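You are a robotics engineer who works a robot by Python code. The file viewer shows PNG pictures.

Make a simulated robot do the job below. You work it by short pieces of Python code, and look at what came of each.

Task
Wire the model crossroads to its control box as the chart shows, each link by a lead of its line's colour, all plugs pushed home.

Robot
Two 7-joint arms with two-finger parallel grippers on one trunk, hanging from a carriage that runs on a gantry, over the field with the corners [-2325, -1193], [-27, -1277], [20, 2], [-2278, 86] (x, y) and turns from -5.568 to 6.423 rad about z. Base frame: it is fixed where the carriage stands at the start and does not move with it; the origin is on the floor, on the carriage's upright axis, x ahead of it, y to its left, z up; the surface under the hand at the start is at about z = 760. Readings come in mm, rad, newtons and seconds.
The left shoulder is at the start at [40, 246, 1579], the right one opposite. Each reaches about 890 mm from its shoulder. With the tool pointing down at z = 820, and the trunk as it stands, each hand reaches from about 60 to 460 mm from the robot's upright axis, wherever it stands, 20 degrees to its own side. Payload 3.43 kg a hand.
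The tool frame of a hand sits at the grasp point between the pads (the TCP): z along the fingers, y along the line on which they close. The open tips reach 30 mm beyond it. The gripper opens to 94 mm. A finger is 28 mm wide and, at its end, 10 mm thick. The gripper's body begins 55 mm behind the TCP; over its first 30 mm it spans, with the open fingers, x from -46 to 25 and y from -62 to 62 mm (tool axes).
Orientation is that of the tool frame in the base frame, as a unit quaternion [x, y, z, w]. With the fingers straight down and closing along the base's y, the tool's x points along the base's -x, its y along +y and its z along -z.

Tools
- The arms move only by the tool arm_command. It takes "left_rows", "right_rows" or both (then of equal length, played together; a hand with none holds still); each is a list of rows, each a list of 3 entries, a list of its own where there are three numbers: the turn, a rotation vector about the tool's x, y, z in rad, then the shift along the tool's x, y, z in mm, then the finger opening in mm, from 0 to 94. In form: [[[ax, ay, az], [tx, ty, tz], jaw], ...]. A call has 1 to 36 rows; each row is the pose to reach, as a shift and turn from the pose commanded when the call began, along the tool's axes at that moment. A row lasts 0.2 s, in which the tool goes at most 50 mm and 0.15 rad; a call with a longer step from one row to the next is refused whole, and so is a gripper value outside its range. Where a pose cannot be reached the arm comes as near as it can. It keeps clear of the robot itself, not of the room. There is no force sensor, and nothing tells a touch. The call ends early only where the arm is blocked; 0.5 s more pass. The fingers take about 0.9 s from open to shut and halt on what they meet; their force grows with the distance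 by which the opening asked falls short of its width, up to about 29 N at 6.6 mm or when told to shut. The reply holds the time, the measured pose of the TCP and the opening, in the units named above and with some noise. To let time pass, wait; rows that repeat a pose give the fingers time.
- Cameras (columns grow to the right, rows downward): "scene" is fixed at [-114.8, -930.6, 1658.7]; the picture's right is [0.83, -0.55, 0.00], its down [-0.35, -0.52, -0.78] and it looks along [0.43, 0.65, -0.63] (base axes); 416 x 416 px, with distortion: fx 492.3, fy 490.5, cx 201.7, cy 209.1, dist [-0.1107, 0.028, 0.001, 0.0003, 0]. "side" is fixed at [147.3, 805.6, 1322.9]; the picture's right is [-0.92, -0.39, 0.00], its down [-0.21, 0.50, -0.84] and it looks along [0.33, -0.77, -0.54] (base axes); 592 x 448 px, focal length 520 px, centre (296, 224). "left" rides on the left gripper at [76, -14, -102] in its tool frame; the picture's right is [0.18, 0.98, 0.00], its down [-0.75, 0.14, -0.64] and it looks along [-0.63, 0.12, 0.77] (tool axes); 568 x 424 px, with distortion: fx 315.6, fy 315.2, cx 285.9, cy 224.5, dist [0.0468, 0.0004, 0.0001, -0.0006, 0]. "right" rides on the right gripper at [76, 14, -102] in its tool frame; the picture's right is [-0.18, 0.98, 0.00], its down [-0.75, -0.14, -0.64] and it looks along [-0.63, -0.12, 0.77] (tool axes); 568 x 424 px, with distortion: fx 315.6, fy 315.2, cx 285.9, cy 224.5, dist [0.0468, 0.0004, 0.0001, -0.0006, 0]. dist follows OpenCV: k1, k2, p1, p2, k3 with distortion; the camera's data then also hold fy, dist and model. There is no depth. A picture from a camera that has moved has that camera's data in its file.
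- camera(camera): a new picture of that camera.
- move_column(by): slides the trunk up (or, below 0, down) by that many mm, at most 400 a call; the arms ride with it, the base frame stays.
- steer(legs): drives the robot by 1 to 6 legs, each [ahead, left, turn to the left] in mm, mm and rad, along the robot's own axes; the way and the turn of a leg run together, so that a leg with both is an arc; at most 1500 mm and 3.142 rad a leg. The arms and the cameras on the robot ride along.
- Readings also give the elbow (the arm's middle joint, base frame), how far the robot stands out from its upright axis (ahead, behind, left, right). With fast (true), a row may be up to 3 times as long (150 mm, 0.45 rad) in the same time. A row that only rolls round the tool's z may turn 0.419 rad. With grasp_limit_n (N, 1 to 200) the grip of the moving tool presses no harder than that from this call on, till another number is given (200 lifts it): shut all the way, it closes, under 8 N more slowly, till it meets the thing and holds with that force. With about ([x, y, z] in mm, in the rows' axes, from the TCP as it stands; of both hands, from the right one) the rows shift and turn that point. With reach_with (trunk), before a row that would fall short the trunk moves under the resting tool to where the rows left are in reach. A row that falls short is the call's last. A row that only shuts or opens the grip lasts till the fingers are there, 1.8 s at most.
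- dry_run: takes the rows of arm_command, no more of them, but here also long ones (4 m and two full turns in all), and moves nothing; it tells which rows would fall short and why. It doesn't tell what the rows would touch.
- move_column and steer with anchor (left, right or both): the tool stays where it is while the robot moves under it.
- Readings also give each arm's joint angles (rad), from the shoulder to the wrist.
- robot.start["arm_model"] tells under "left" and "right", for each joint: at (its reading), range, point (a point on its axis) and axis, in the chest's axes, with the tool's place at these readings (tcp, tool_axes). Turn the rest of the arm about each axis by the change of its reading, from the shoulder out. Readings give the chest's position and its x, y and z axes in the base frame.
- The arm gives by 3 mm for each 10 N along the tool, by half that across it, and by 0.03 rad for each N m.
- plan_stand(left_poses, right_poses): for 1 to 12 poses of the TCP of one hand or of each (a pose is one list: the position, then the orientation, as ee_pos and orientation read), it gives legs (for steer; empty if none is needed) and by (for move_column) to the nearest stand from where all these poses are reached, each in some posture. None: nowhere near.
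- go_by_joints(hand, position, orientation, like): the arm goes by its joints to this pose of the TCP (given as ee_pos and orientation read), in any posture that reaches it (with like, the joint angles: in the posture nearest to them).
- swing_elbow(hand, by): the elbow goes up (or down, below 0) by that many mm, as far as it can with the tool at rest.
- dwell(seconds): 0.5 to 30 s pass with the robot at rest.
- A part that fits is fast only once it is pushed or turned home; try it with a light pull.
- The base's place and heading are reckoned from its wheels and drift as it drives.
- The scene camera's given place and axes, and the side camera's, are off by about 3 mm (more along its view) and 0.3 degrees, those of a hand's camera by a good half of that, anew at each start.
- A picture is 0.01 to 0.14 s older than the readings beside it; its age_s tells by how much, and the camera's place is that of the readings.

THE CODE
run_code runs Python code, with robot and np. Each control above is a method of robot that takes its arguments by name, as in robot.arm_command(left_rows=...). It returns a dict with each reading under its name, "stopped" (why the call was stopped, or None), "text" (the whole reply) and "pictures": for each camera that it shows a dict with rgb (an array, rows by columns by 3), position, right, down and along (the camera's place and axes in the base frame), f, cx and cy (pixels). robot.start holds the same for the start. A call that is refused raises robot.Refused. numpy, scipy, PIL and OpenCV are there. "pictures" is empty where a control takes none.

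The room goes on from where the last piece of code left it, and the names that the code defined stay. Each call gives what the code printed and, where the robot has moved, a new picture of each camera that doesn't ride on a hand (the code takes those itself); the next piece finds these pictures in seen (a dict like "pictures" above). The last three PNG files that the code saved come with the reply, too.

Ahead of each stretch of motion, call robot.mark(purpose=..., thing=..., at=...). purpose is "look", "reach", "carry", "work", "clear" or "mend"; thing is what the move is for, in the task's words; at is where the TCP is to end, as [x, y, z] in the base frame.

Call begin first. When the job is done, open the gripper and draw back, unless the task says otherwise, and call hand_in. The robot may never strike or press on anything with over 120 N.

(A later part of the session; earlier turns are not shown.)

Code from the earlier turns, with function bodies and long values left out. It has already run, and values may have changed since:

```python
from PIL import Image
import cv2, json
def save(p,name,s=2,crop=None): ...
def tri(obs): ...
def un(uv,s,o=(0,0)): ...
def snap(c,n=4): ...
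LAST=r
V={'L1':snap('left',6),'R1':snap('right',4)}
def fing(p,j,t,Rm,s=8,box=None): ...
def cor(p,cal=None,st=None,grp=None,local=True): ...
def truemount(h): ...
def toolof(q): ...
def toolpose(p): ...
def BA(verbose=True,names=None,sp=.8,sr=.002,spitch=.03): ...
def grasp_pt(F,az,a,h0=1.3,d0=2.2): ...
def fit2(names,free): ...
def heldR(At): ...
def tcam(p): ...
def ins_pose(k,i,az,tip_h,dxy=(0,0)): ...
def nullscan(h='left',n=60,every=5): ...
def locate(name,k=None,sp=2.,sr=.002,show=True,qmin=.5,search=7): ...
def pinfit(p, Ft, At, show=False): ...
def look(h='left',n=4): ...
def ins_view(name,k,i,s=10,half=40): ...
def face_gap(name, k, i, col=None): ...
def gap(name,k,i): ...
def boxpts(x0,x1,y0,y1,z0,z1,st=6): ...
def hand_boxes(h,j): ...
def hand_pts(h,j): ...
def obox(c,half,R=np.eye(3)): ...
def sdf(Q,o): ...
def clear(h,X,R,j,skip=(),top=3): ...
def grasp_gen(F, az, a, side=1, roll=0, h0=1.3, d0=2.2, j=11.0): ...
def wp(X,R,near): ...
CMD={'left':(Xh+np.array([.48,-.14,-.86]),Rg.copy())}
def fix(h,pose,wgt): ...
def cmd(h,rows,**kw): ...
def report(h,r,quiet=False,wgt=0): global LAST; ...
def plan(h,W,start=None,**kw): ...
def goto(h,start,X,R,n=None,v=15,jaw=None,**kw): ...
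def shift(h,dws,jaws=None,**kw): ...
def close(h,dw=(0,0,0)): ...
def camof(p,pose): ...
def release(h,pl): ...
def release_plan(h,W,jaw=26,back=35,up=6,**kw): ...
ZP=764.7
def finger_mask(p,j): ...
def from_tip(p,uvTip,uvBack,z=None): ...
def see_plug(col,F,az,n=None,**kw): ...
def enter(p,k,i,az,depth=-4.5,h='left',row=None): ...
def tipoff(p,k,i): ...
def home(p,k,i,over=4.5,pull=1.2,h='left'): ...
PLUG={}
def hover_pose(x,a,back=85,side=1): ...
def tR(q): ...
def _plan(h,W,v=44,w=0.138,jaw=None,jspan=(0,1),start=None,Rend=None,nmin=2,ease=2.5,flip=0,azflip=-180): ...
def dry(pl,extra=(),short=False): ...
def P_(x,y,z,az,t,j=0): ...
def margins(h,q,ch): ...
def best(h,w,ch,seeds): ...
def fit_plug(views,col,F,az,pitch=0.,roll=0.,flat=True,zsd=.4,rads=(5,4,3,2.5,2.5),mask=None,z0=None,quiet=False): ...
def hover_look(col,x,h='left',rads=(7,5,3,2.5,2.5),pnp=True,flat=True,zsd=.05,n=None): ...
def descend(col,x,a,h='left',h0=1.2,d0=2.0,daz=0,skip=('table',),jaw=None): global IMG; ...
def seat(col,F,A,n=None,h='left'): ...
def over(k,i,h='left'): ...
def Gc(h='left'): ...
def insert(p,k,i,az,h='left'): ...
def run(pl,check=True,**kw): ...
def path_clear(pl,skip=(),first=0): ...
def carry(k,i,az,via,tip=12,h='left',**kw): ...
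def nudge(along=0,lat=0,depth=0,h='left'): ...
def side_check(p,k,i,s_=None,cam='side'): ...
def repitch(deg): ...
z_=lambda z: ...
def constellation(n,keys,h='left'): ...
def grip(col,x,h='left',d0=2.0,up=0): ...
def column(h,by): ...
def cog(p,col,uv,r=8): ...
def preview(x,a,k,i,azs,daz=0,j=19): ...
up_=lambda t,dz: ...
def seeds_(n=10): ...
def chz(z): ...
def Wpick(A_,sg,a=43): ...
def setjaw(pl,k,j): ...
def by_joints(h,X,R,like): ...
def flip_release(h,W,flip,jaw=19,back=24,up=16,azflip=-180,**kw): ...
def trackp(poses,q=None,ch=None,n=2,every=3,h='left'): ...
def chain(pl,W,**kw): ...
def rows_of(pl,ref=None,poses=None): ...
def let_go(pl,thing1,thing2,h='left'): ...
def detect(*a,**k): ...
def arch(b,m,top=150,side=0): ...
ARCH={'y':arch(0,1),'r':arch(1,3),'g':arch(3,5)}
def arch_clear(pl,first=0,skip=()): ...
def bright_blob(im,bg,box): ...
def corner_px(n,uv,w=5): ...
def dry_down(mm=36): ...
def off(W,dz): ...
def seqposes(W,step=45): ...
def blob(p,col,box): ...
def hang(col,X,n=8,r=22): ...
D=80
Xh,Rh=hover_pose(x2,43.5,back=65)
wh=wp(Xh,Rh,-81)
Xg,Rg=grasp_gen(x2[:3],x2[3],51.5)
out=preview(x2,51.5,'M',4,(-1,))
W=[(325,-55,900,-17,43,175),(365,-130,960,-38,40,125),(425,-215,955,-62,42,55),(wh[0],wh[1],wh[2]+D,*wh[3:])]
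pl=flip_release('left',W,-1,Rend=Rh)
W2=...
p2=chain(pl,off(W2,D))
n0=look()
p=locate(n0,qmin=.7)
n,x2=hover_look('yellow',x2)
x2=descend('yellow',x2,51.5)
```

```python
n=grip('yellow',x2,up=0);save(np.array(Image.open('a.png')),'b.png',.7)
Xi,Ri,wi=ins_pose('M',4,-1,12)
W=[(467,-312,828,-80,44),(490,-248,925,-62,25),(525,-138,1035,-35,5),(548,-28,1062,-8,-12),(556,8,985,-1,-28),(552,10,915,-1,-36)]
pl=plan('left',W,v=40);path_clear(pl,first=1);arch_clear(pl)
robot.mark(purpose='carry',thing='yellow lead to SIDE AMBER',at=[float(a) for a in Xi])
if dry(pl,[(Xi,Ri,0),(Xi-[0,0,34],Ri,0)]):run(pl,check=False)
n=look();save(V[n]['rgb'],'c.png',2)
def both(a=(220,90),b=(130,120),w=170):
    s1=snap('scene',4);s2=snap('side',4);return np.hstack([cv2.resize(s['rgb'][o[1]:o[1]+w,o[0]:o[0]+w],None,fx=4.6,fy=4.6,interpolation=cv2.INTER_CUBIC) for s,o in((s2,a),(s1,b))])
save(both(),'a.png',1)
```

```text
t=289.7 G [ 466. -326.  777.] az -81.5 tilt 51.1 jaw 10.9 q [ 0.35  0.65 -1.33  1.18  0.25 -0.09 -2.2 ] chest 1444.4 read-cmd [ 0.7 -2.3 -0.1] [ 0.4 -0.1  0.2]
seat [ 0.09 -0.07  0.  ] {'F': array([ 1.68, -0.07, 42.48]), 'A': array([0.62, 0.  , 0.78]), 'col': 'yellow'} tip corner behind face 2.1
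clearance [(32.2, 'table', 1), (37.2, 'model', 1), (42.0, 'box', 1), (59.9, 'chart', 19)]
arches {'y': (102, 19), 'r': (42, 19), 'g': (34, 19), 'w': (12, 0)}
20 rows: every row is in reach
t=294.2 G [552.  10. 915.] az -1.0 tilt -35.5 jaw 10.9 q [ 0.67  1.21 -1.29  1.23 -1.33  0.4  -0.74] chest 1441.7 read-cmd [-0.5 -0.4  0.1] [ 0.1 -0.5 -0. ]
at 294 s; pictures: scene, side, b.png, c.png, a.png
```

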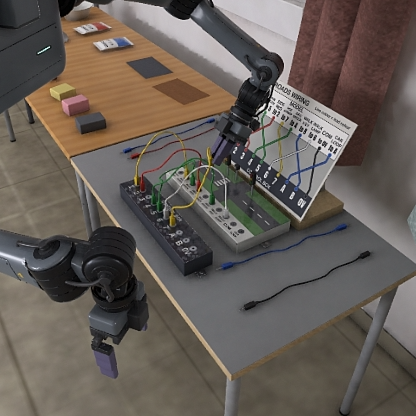

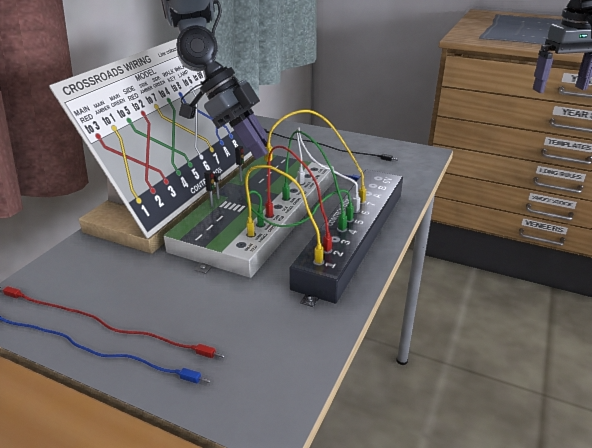

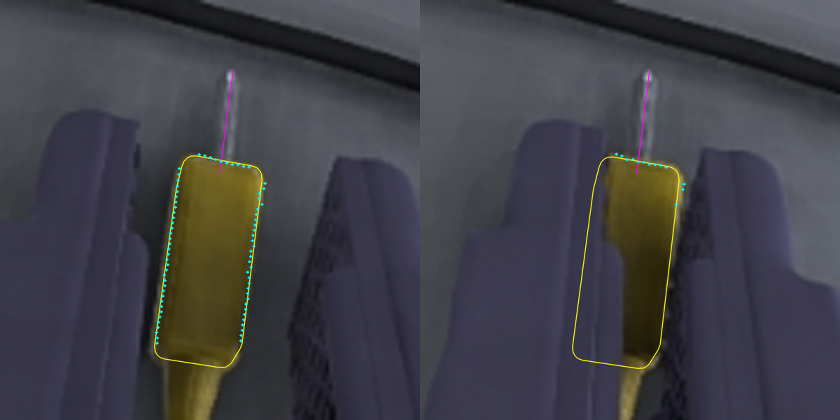

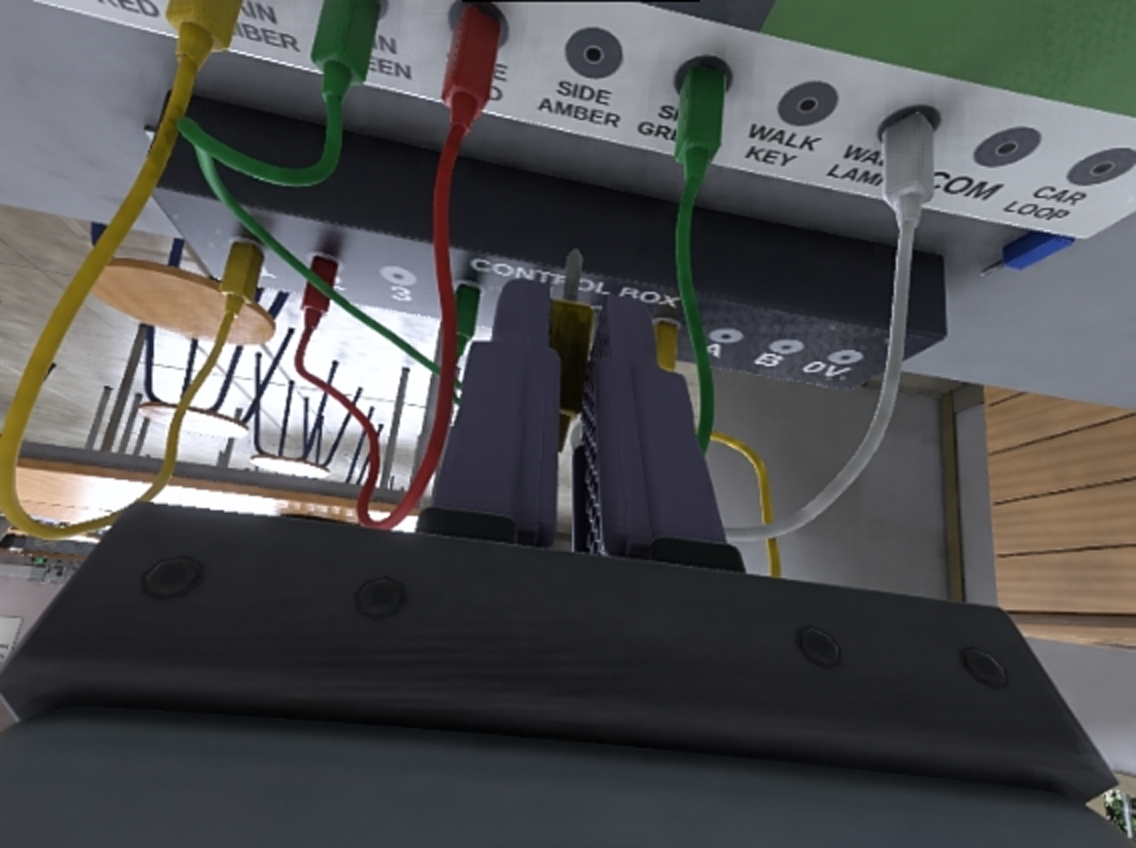

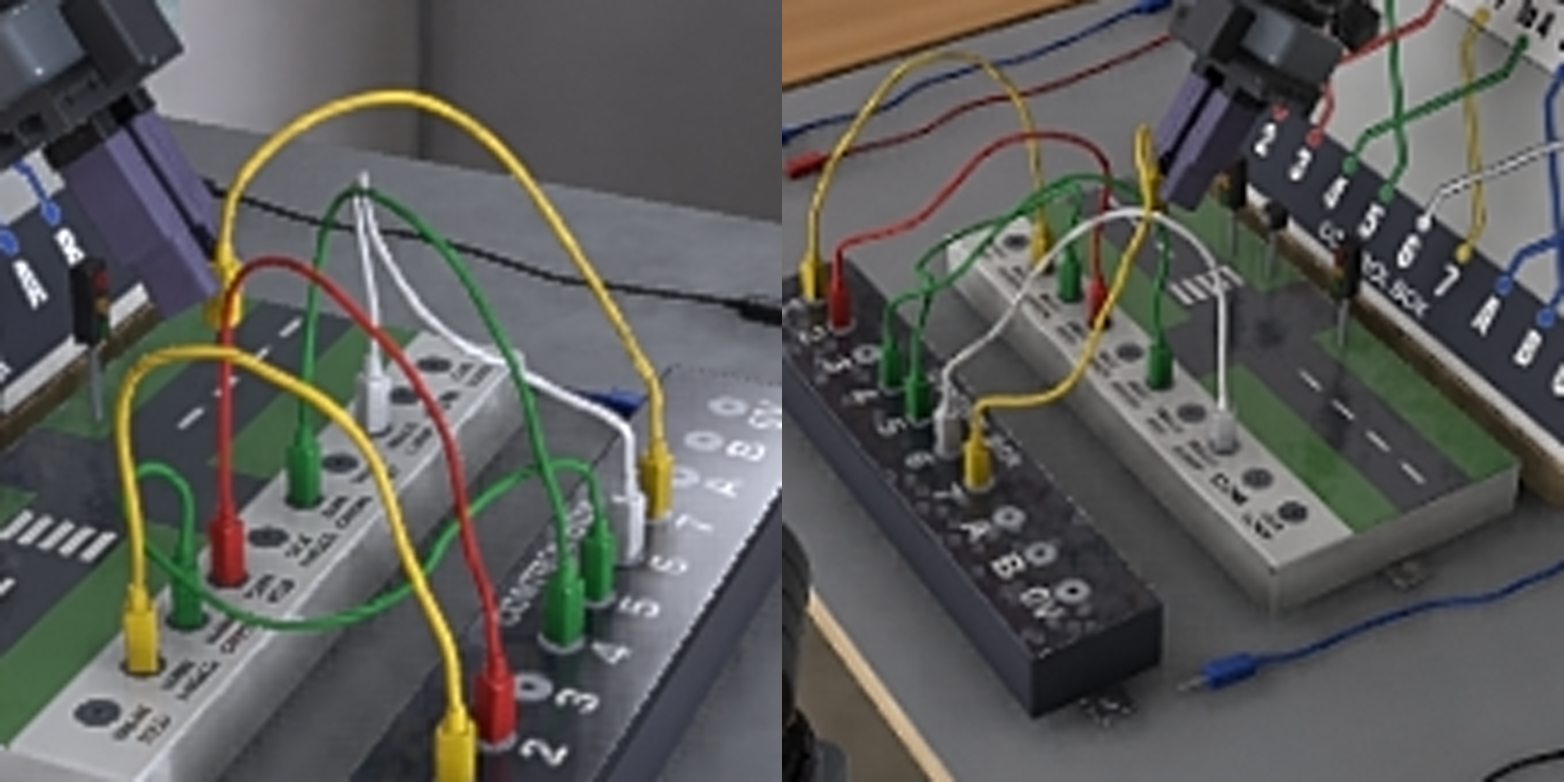

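```python
p=locate(n,k='M');print('pnp-cmd',toolof(p)[0]-CMD['left'][0]);fix('left',toolof(p),.7)
n,p=carry('M',4,-1,[(541,10,872,-1,-38)],v=26)
save(V[n]['rgb'],'c.png',2)
```

```text
L116 M4 M6 M8 M9  corr [0.6  0.81 0.61] [-0.01 -0.    0.  ] rms 0.03
pnp-cmd [0.17 0.46 0.7 ]
at home [(11.2, 'post1'), (11.3, 'M5'), (11.4, 'M3')]
clearance [(17.6, 'M3', 5), (17.9, 'M5', 5), (18.5, 'M5c', 5), (19.5, 'M3c', 4)]
6 rows: every row is in reach
t=295.7 G [534.  11. 846.] az -1.0 tilt -38.5 jaw 10.9 q [ 0.67  1.   -1.46  0.93 -1.25  0.51 -0.84] chest 1445.9 read-cmd [-0.5 -0.   0.3] [ 0.  0. -0.]
L117 M4 M6 M8  corr [-0.65  0.28  0.95] [0.02 0.   0.01] rms 0.01
pnp-cmd [-1.12  0.25  1.25]
tip - socket [-1.17  0.29 13.28] lean deg [-0.02  0.04]
at 296 s; pictures: scene, side, a.png, c.png
```

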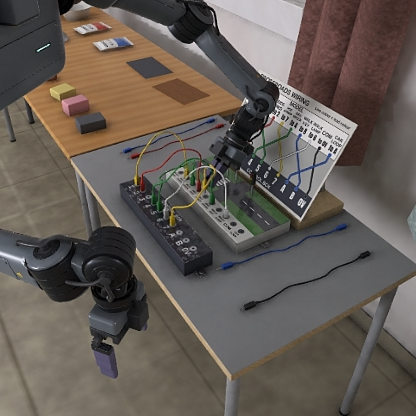

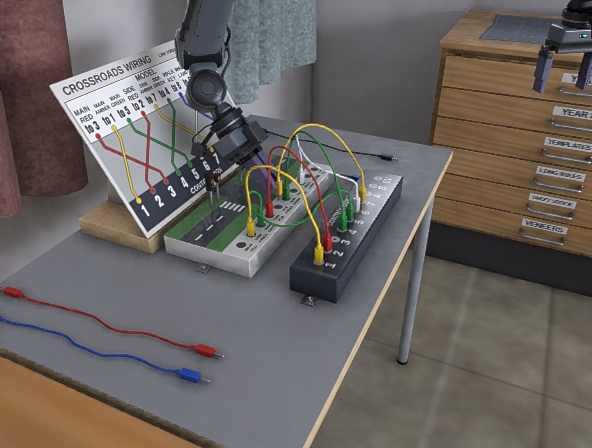

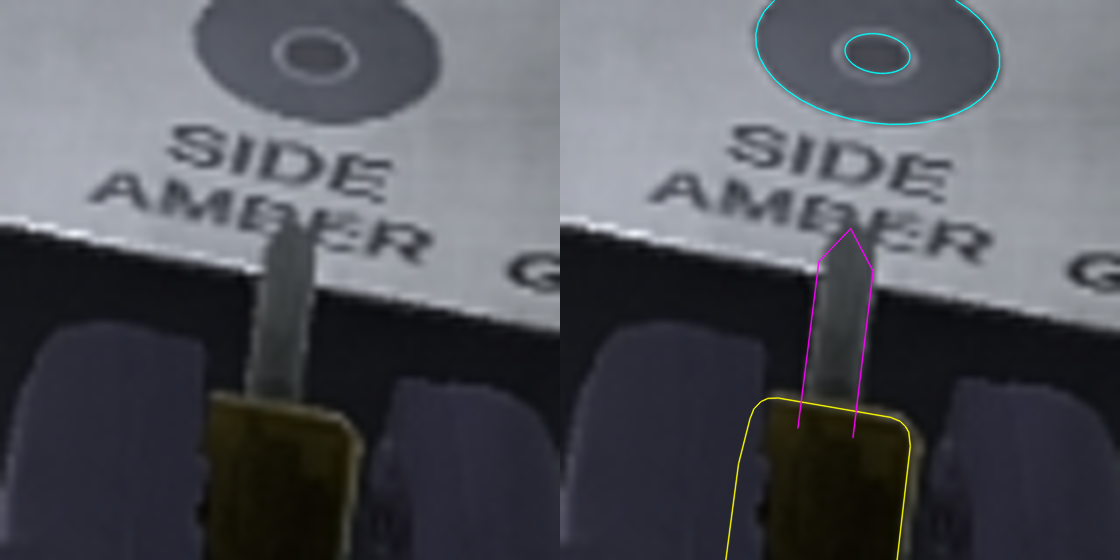

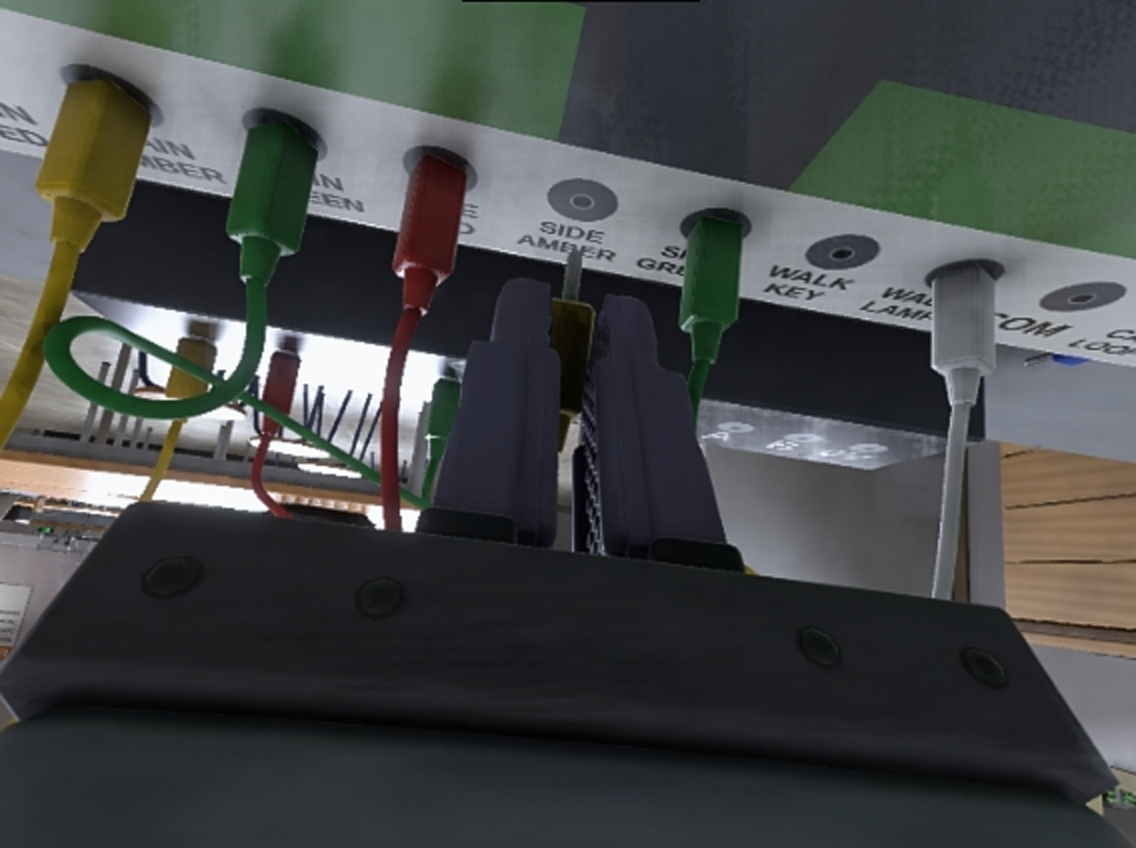

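```python
def insert(p,k,i,az,h='left'):
    assert dry_down()
    n,p=enter(p,k,i,az,h=h);a=np.array(Image.open('a.png'))[:,:560];e=tipoff(p,k,i)
    if e[2]>-2.6 or np.linalg.norm(e[:2])>2.2:print('CHECK ENTRY');return n,p
    hi=np.clip(e[2]+4.5,0,2)*.6
    n,p=home(p,k,i,over=4.8+hi,pull=.8-hi,h=h);save(np.hstack([a,np.array(Image.open('a.png'))]),'a.png',.8);return n,p
nudge(.5,.25)
n,p=insert(p,'M',4,-1)
```

```text
8 rows: every row is in reach
t=296.9 G [535.  11. 829.] az -1.1 tilt -38.5 jaw 10.9 q [ 0.68  0.94 -1.5   0.81 -1.24  0.54 -0.89] chest 1446.0 read-cmd [-0.  -0.1 -0.4] [ 0.1 -0.  -0.1]
L118 M4 M6 M8  corr [-0.19  0.11  1.37] [0.02 0.   0.01] rms 0.01
tip - socket [ 0.26  0.03 -4.07] lean deg [0.04 0.12]
t=298.1 G [534.  10. 817.] az -0.9 tilt -39.2 jaw 10.9 q [ 0.69  0.86 -1.57  0.67 -1.24  0.61 -0.94] chest 1446.1 read-cmd [-0.7 -0.5  4. ] [0.2 0.7 0.1]
L119 M6 M8  corr [0.51 0.43 0.92] [ 0.03 -0.    0.03] rms 0.01
tip - socket [ -0.1   -0.06 -16.5 ] lean deg [-0.65  0.17]
profile -1.5:33,30,24 -1.2:29,26,18 -0.9:27,24,16 -0.6:28,25,16 -0.3:34,30,20 0.0:43,38,27 0.3:44,40,26 0.6:37,33,17 0.9:31,26,8 1.2:28,23,5 1.5:29,25,5 1.8:31,27,6
t=298.8 G [534.  10. 817.] az -0.9 tilt -38.6 jaw 10.9 q [ 0.68  0.88 -1.54  0.72 -1.23  0.58 -0.92] chest 1445.7 read-cmd [-0.8 -0.4 -0.5] [0.2 0.  0.1]
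L120 M6 M8  corr [0.03 0.32 0.43] [-0.04  0.   -0.02] rms 0.01
tip - socket [ -0.1   -0.12 -16.52] lean deg [-0.04  0.1 ]
profile -1.5:28,26,21 -1.2:24,21,15 -0.9:23,20,13 -0.6:23,20,13 -0.3:27,24,16 0.0:35,32,22 0.3:39,36,25 0.6:35,31,18 0.9:27,23,9 1.2:24,20,4 1.5:24,20,4 1.8:26,22,5
rose under the pull -0.01
at 299 s; pictures: scene, side, a.png
```

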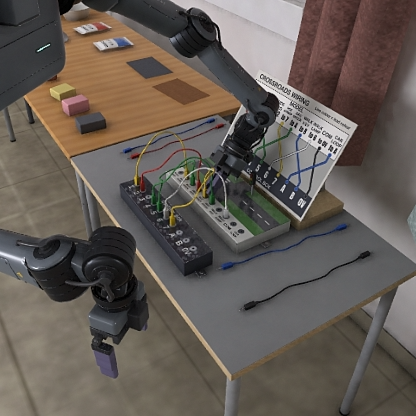

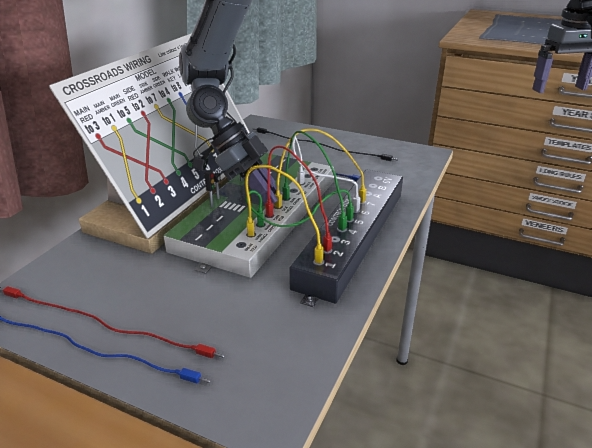

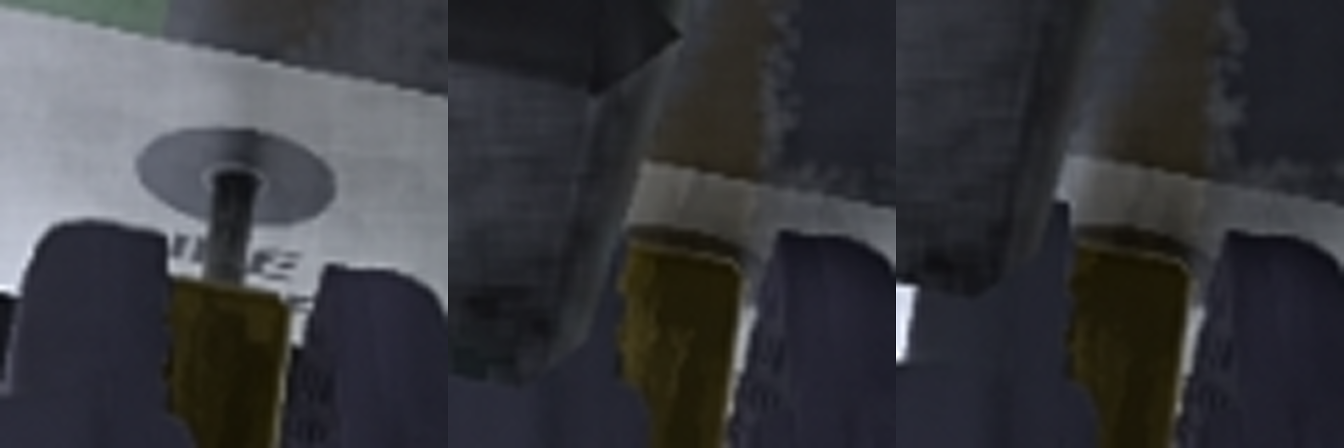

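```python
ARCH['y2']=arch(6,4,top=165)
s2=snap('side',8);c2=cor(s2)
xb,E=fit_plug([c2],'blue',np.array([456.3,413.7,ZP]),183,zsd=.05,rads=(3,2,1.5,1.5));xr,E2=fit_plug([c2],'red',np.array([460.6,366.7,ZP]),181.4,zsd=.05,rads=(3,2,1.5,1.5))
PLUG['Lbluen']=xb.copy();PLUG['Lredn']=xr.copy()
Xg,Rg=grasp_gen(xb[:3],xb[3],45);wg=wp(Xg,Rg,180);Xh,Rh=hover_pose(xb,37,back=65);wh=wp(Xh,Rh,180);print(np.round(wg),np.round(wh))
zc0=LAST['chest position'][2];D=90
W=[(566,11,905,0,-30),(590,90,985,32,-12),(570,275,1000,110,10),(wh[0]+20,wh[1]-15,wh[2]+D+20,172,30),(wh[0],wh[1],wh[2]+D,*wh[3:])]
pl=release_plan('left',W,jaw=19,back=22,up=24,Rend=Rh);setjaw(pl,10,24);path_clear(pl,skip=('M4','model'));arch_clear(pl);dry(pl)
p2=chain(pl,off([wg],D),v=26);dry(p2);w_,qg=trackp(p2['poses'],n=1,every=0);print(w_,qg)
e=zc0-1622
p3=chain(p2,off([(500,412,1090,178,5),(525,370,1150,172,-25),(522,220,1180,165,-36),(525,60,1190,160,-40),(520,-130,1170,150,-42),(492,-270,1090,140,-43),(440,-200,1030,145,-44),(385,-130,945,156,-44),(359,-88,850,165,-44),(359,-88,815,165,-44)],e));dry(p3)
```

```text
blue F [456.64 413.89 764.7 ] az/pitch/roll [183.4   0.    0. ] bias -0.04 rms 0.10 [26]
red F [461.61 367.13 764.7 ] az/pitch/roll [181.68   0.     0.  ] bias -0.18 rms 0.13 [25]
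[476. 415. 777. 183.  45.] [515. 417. 841. 183.  37.]
clearance [(11.4, 'M3', 0), (11.4, 'M5', 0), (13.7, 'post1', 0), (19.7, 'M3c', 1)]
arches {'y': (80, 0), 'r': (18, 0), 'g': (18, 0), 'w': (76, 0), 'y2': (10, 0)}
30 rows: every row is in reach
36 rows: every row is in reach
0.24571252895913465 [ 0.01  1.17 -1.81  0.6  -0.48  1.22  2.23]
72 rows: every row is in reach
at 299 s; pictures: scene, side
```

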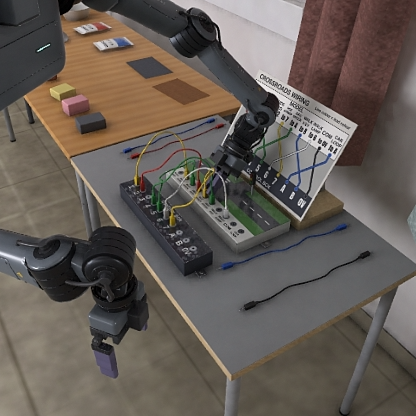

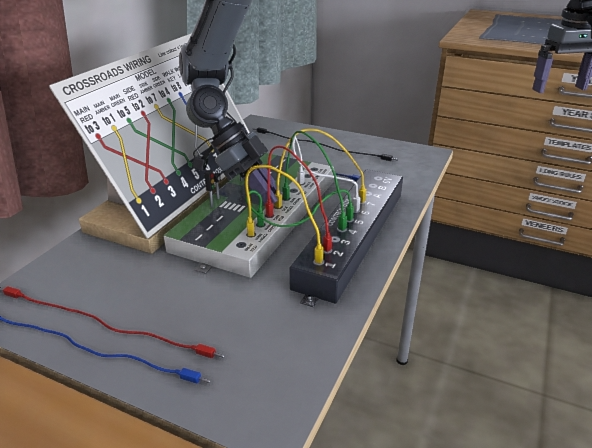

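```python
r=let_go(pl,'yellow plug in SIDE AMBER','blue lead, first plug');column('left',-D)
n,xb=hover_look('blue',xb);constellation(n,['Lbluen','Lredn'])
```

```text
30 rows: every row is in reach
t=306.1 G [514. 415. 929.] az 183.8 tilt 37.0 jaw 23.9 q [ 0.42  1.5  -2.22  1.02 -0.19  1.04  2.45] chest 1444.9 read-cmd [-0.6 -1.9 -1.2] [0.  0.  0.4]
chest moved -90.5
t=307.7 G [513. 419. 840.] az 183.8 tilt 37.1 jaw 23.9 q [ 0.37  1.5  -2.15  1.02 -0.23  1.04  2.42] chest 1354.4 read-cmd [-1.6  1.5 -0.3] [0.1 0.1 0.4]
blue F [456.12 415.13 764.7 ] az/pitch/roll [182.33  -0.     0.  ] bias 0.14 rms 0.14 [55]
Lbluen [456.13 415.15 764.7  182.26] [-0.5  1. ] 55
Lredn [460.74 367.91 764.7  181.18] [-0.88  0.67] 58
scale 0.9938  camera height should change by -1.3
at 308 s; pictures: scene, side, a.png
```

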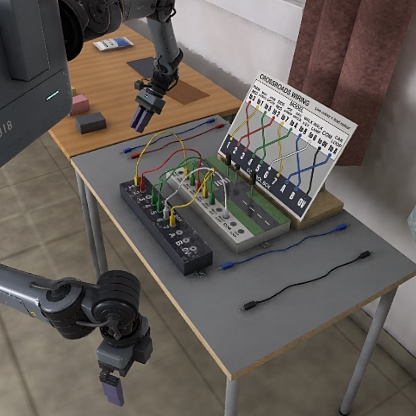

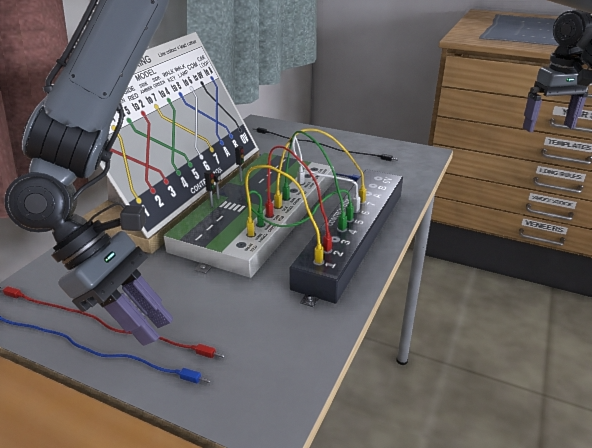

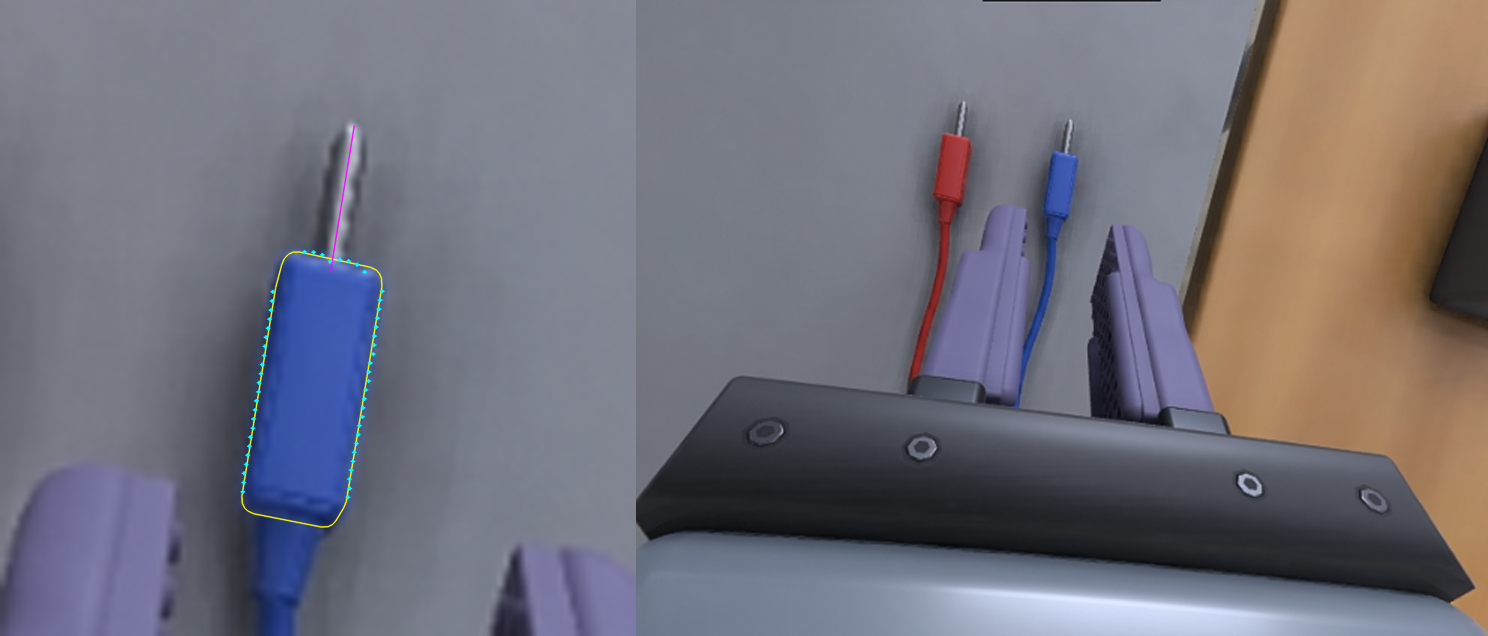

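```python
CMD['left']=(CMD['left'][0]+[0,0,-.5],CMD['left'][1])
xb=descend('blue',xb,45,h0=1.4)
```

```text
clearance [(45.8, 'wood', 5), (182.9, 'model', 5), (192.0, 'chart', 5)]
6 rows: every row is in reach
t=309.3 G [475. 414. 776.] az 182.4 tilt 45.1 jaw 23.9 q [ 0.08  1.23 -2.02  0.73 -0.08  1.19  2.55] chest 1354.4 read-cmd [-0.5 -1.5 -1. ] [-0.1  0.1  0.1]
blue F [456.3  415.72 764.7 ] az/pitch/roll [182.33   0.    -0.  ] bias -0.15 rms 0.20 [74]
in tool F [ 4.3   0.67 42.18] A [0.71 0.   0.71]
at 309 s; pictures: scene, side, a.png
```

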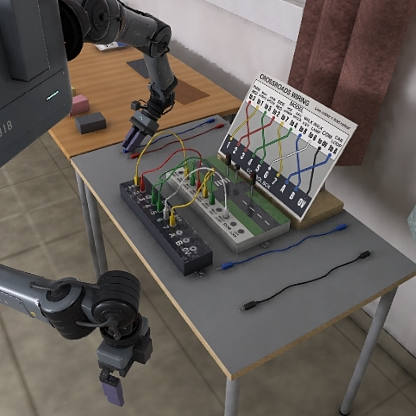

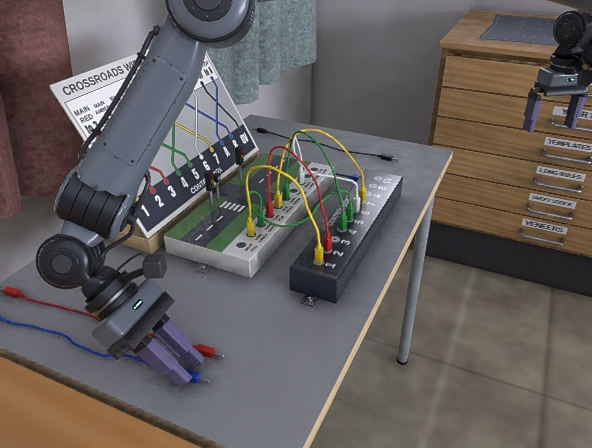

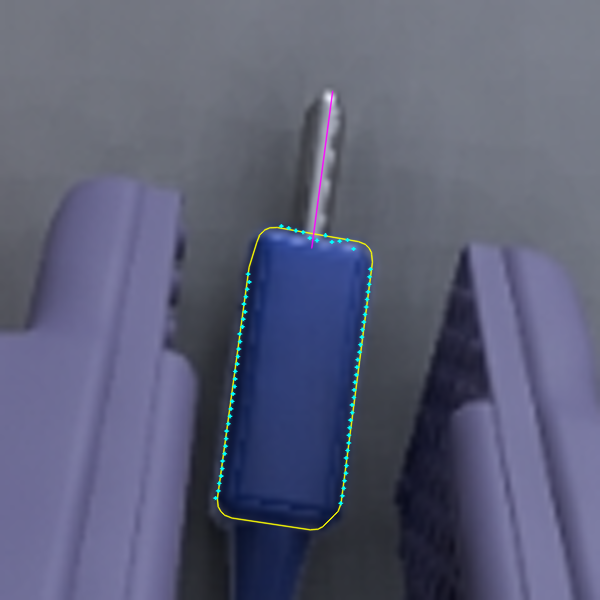

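```python
n=grip('blue',xb,up=0);save(np.array(Image.open('a.png')),'b.png',.7)
Xi,Ri,wi=ins_pose('B',7,165,12);dz=265
W=[(545,412,1120,180,-3),(538,335,1178,172,-28),(524,200,1188,165,-38),(525,60,1192,160,-40),(518,-125,1172,150,-42),(472,-262,1088,138,-43)]
Wn=[(430,-200,1025,145,-44),(385,-135,945,156,-44),(359,-88,850,165,-44),(359,-88,815,165,-44)]
pl=plan('left',off(W,-dz),v=36,ease=5.2)
if dry(pl) and dry(chain(pl,off(Wn,-dz))):
    robot.mark(purpose='carry',thing='blue lead to control box socket A',at=[float(a) for a in Xi])
    column('left',dz);pl=plan('left',W,v=36,ease=5.2);path_clear(pl)
    if dry(pl):
        run(pl,check=False);P=hang('blue',(520,-315,820),n=8,r=20);print(P.mean(0)-Gc())
```

```text
t=310.9 G [474. 415. 777.] az 182.5 tilt 45.0 jaw 11.0 q [ 0.07  1.23 -2.01  0.72 -0.07  1.19  2.55] chest 1354.4 read-cmd [-0.8 -1.5 -0.8] [-0.3 -0.   0.1]
seat [-0.45 -0.07  0.  ] {'F': array([ 4.16, -0.07, 42.04]), 'A': array([0.71, 0.  , 0.71]), 'col': 'blue'} tip corner behind face 1.6
33 rows: every row is in reach
44 rows: every row is in reach
chest moved 263.6
t=314.7 G [ 473.  416. 1041.] az 182.5 tilt 45.0 jaw 11.0 q [ 0.06  1.23 -1.95  0.72 -0.2   1.19  2.45] chest 1618.0 read-cmd [-2.  -0.4 -1.3] [-0.1  0.   0.1]
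clearance [(267.1, 'table', 0), (270.0, 'wood', 0), (276.5, 'model', 32), (277.4, 'box', 32)]
33 rows: every row is in reach
t=322.1 G [ 473. -264. 1086.] az 138.1 tilt -42.7 jaw 11.0 q [ 0.49  0.91 -1.5   1.89  0.43 -1.09  1.35] chest 1617.5 read-cmd [ 1.2 -2.1 -1.4] [0.1 0.4 0.1]
[ 526. -275.  819.] 7.0
[ 568. -287.  790.] 3.9
[ 538. -304.  805.] 8.5
[ 540. -304.  808.] 7.0
[ 561. -317.  850.] 5.4
[ 546. -280.  864.] 5.7
[ 547. -277.  858.] 4.4
[ 552. -265.  831.] 0.5
[  75.22  -26.5  -259.81]
at 324 s; pictures: scene, side, a.png, b.png
```

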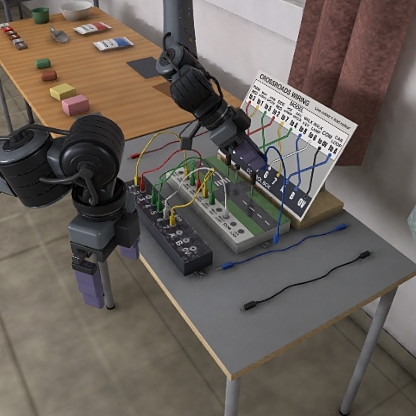

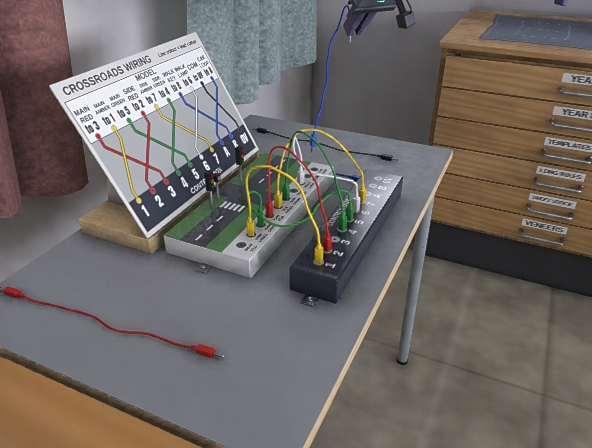

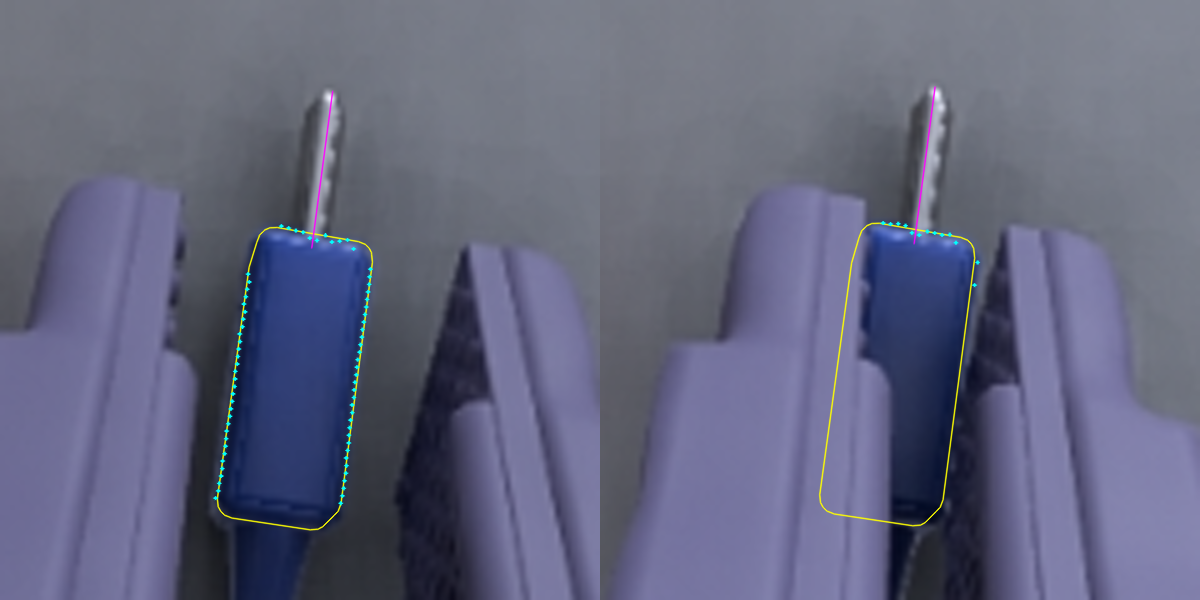

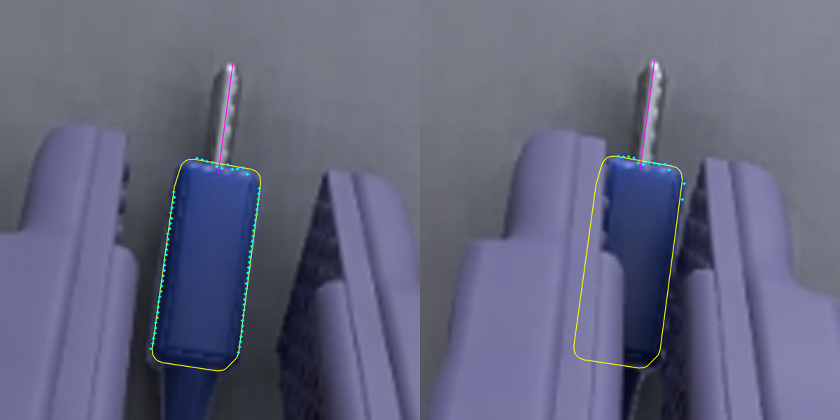

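```python
ims=[];S=[]
for i in range(5):
    s1=snap('scene',1);s2=snap('side',1);S.append((s1,s2));ims.append(np.vstack([s1['rgb'][210:290,245:325],s2['rgb'][100:180,285:365]]))
save(np.hstack(ims),'a.png',4)
c1,c2=cor(s1),cor(s2);print(tri([(c1,np.array([276.5,238.])),(c2,np.array([314.5,141.]))]))
```

```text
(array([ 552.9 , -263.81,  823.36]), [array([-0.8,  0.9]), array([-0.9, -0.9])])
at 327 s; pictures: a.png
```

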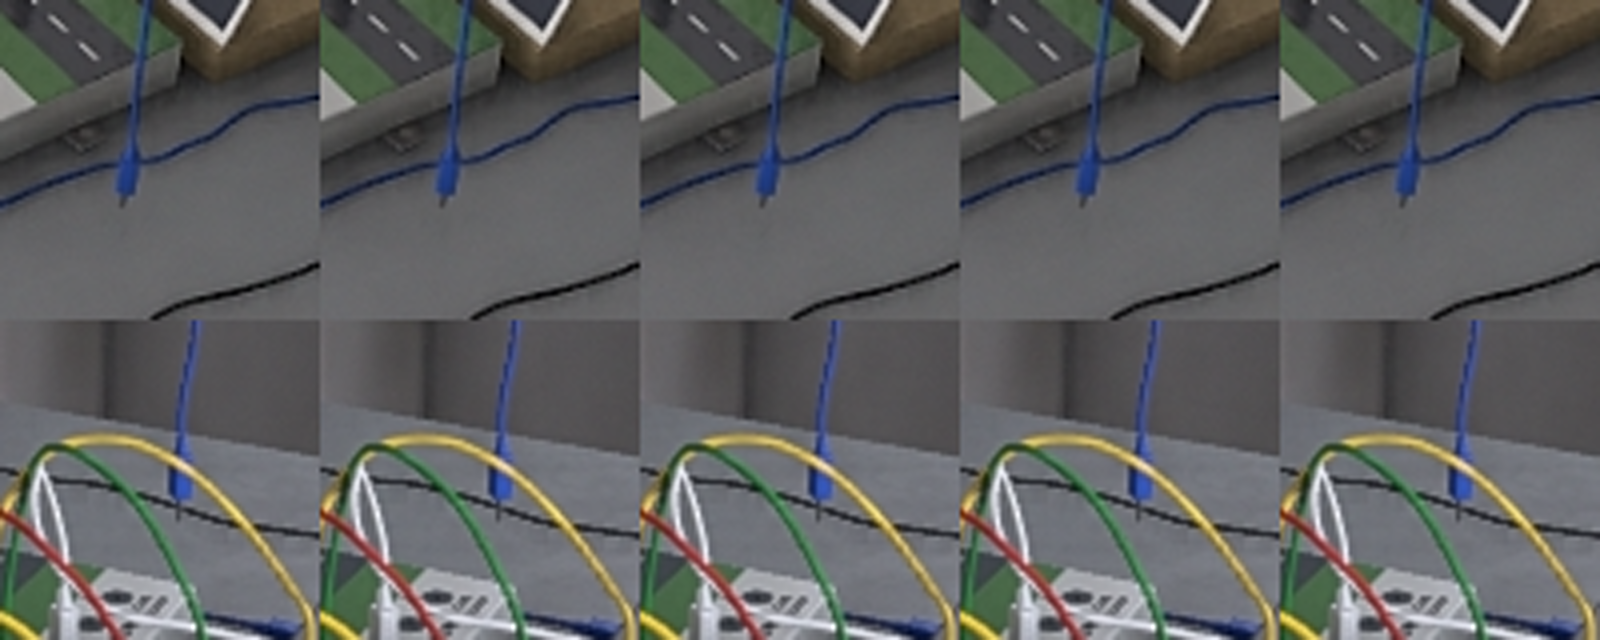

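```python
print(tri([(c1,un((127,178),4,(245,210))),(c2,un((181,481-320),4,(285,100)))]),Gc())
```

```text
(array([ 524.92, -300.63,  814.03]), [array([-0.1,  0.1]), array([-0.1, -0.1])]) [ 472.06 -262.12 1087.91]
at 327 s; pictures: none, as the robot has not moved
```

```python
n,p=carry('B',7,166,[(456,-278,1068,136,-43),(428,-215,1026,141,-44),(385,-142,948,154,-45),(362,-96,885,164,-45)],v=30)
save(both((260,100),(150,170)),'b.png',1);save(V[n]['rgb'],'c.png',2)
```

```text
at home [(8.4, 'B6c'), (9.3, 'B6'), (38.9, 'B5')]
clearance [(13.8, 'B6', 13), (17.0, 'B6c', 13), (30.2, 'box', 13), (196.8, 'M7c', 5)]
14 rows: every row is in reach
t=330.7 G [357. -88. 854.] az 166.0 tilt -44.7 jaw 11.0 q [ 0.08  0.34 -1.69  0.96  0.98 -1.01  1.65] chest 1618.0 read-cmd [-0.8  0.6 -1.5] [0.1 0.2 0. ]
L124 B7 B8 B9  corr [-1.06  0.05  1.66] [ 0.    0.   -0.04] rms 0.06
pnp-cmd [-1.84  0.63  0.24]
tip - socket [-2.08  0.77 12.03] lean deg [-0.23  0.12]
at 331 s; pictures: scene, side, a.png, b.png, c.png
```

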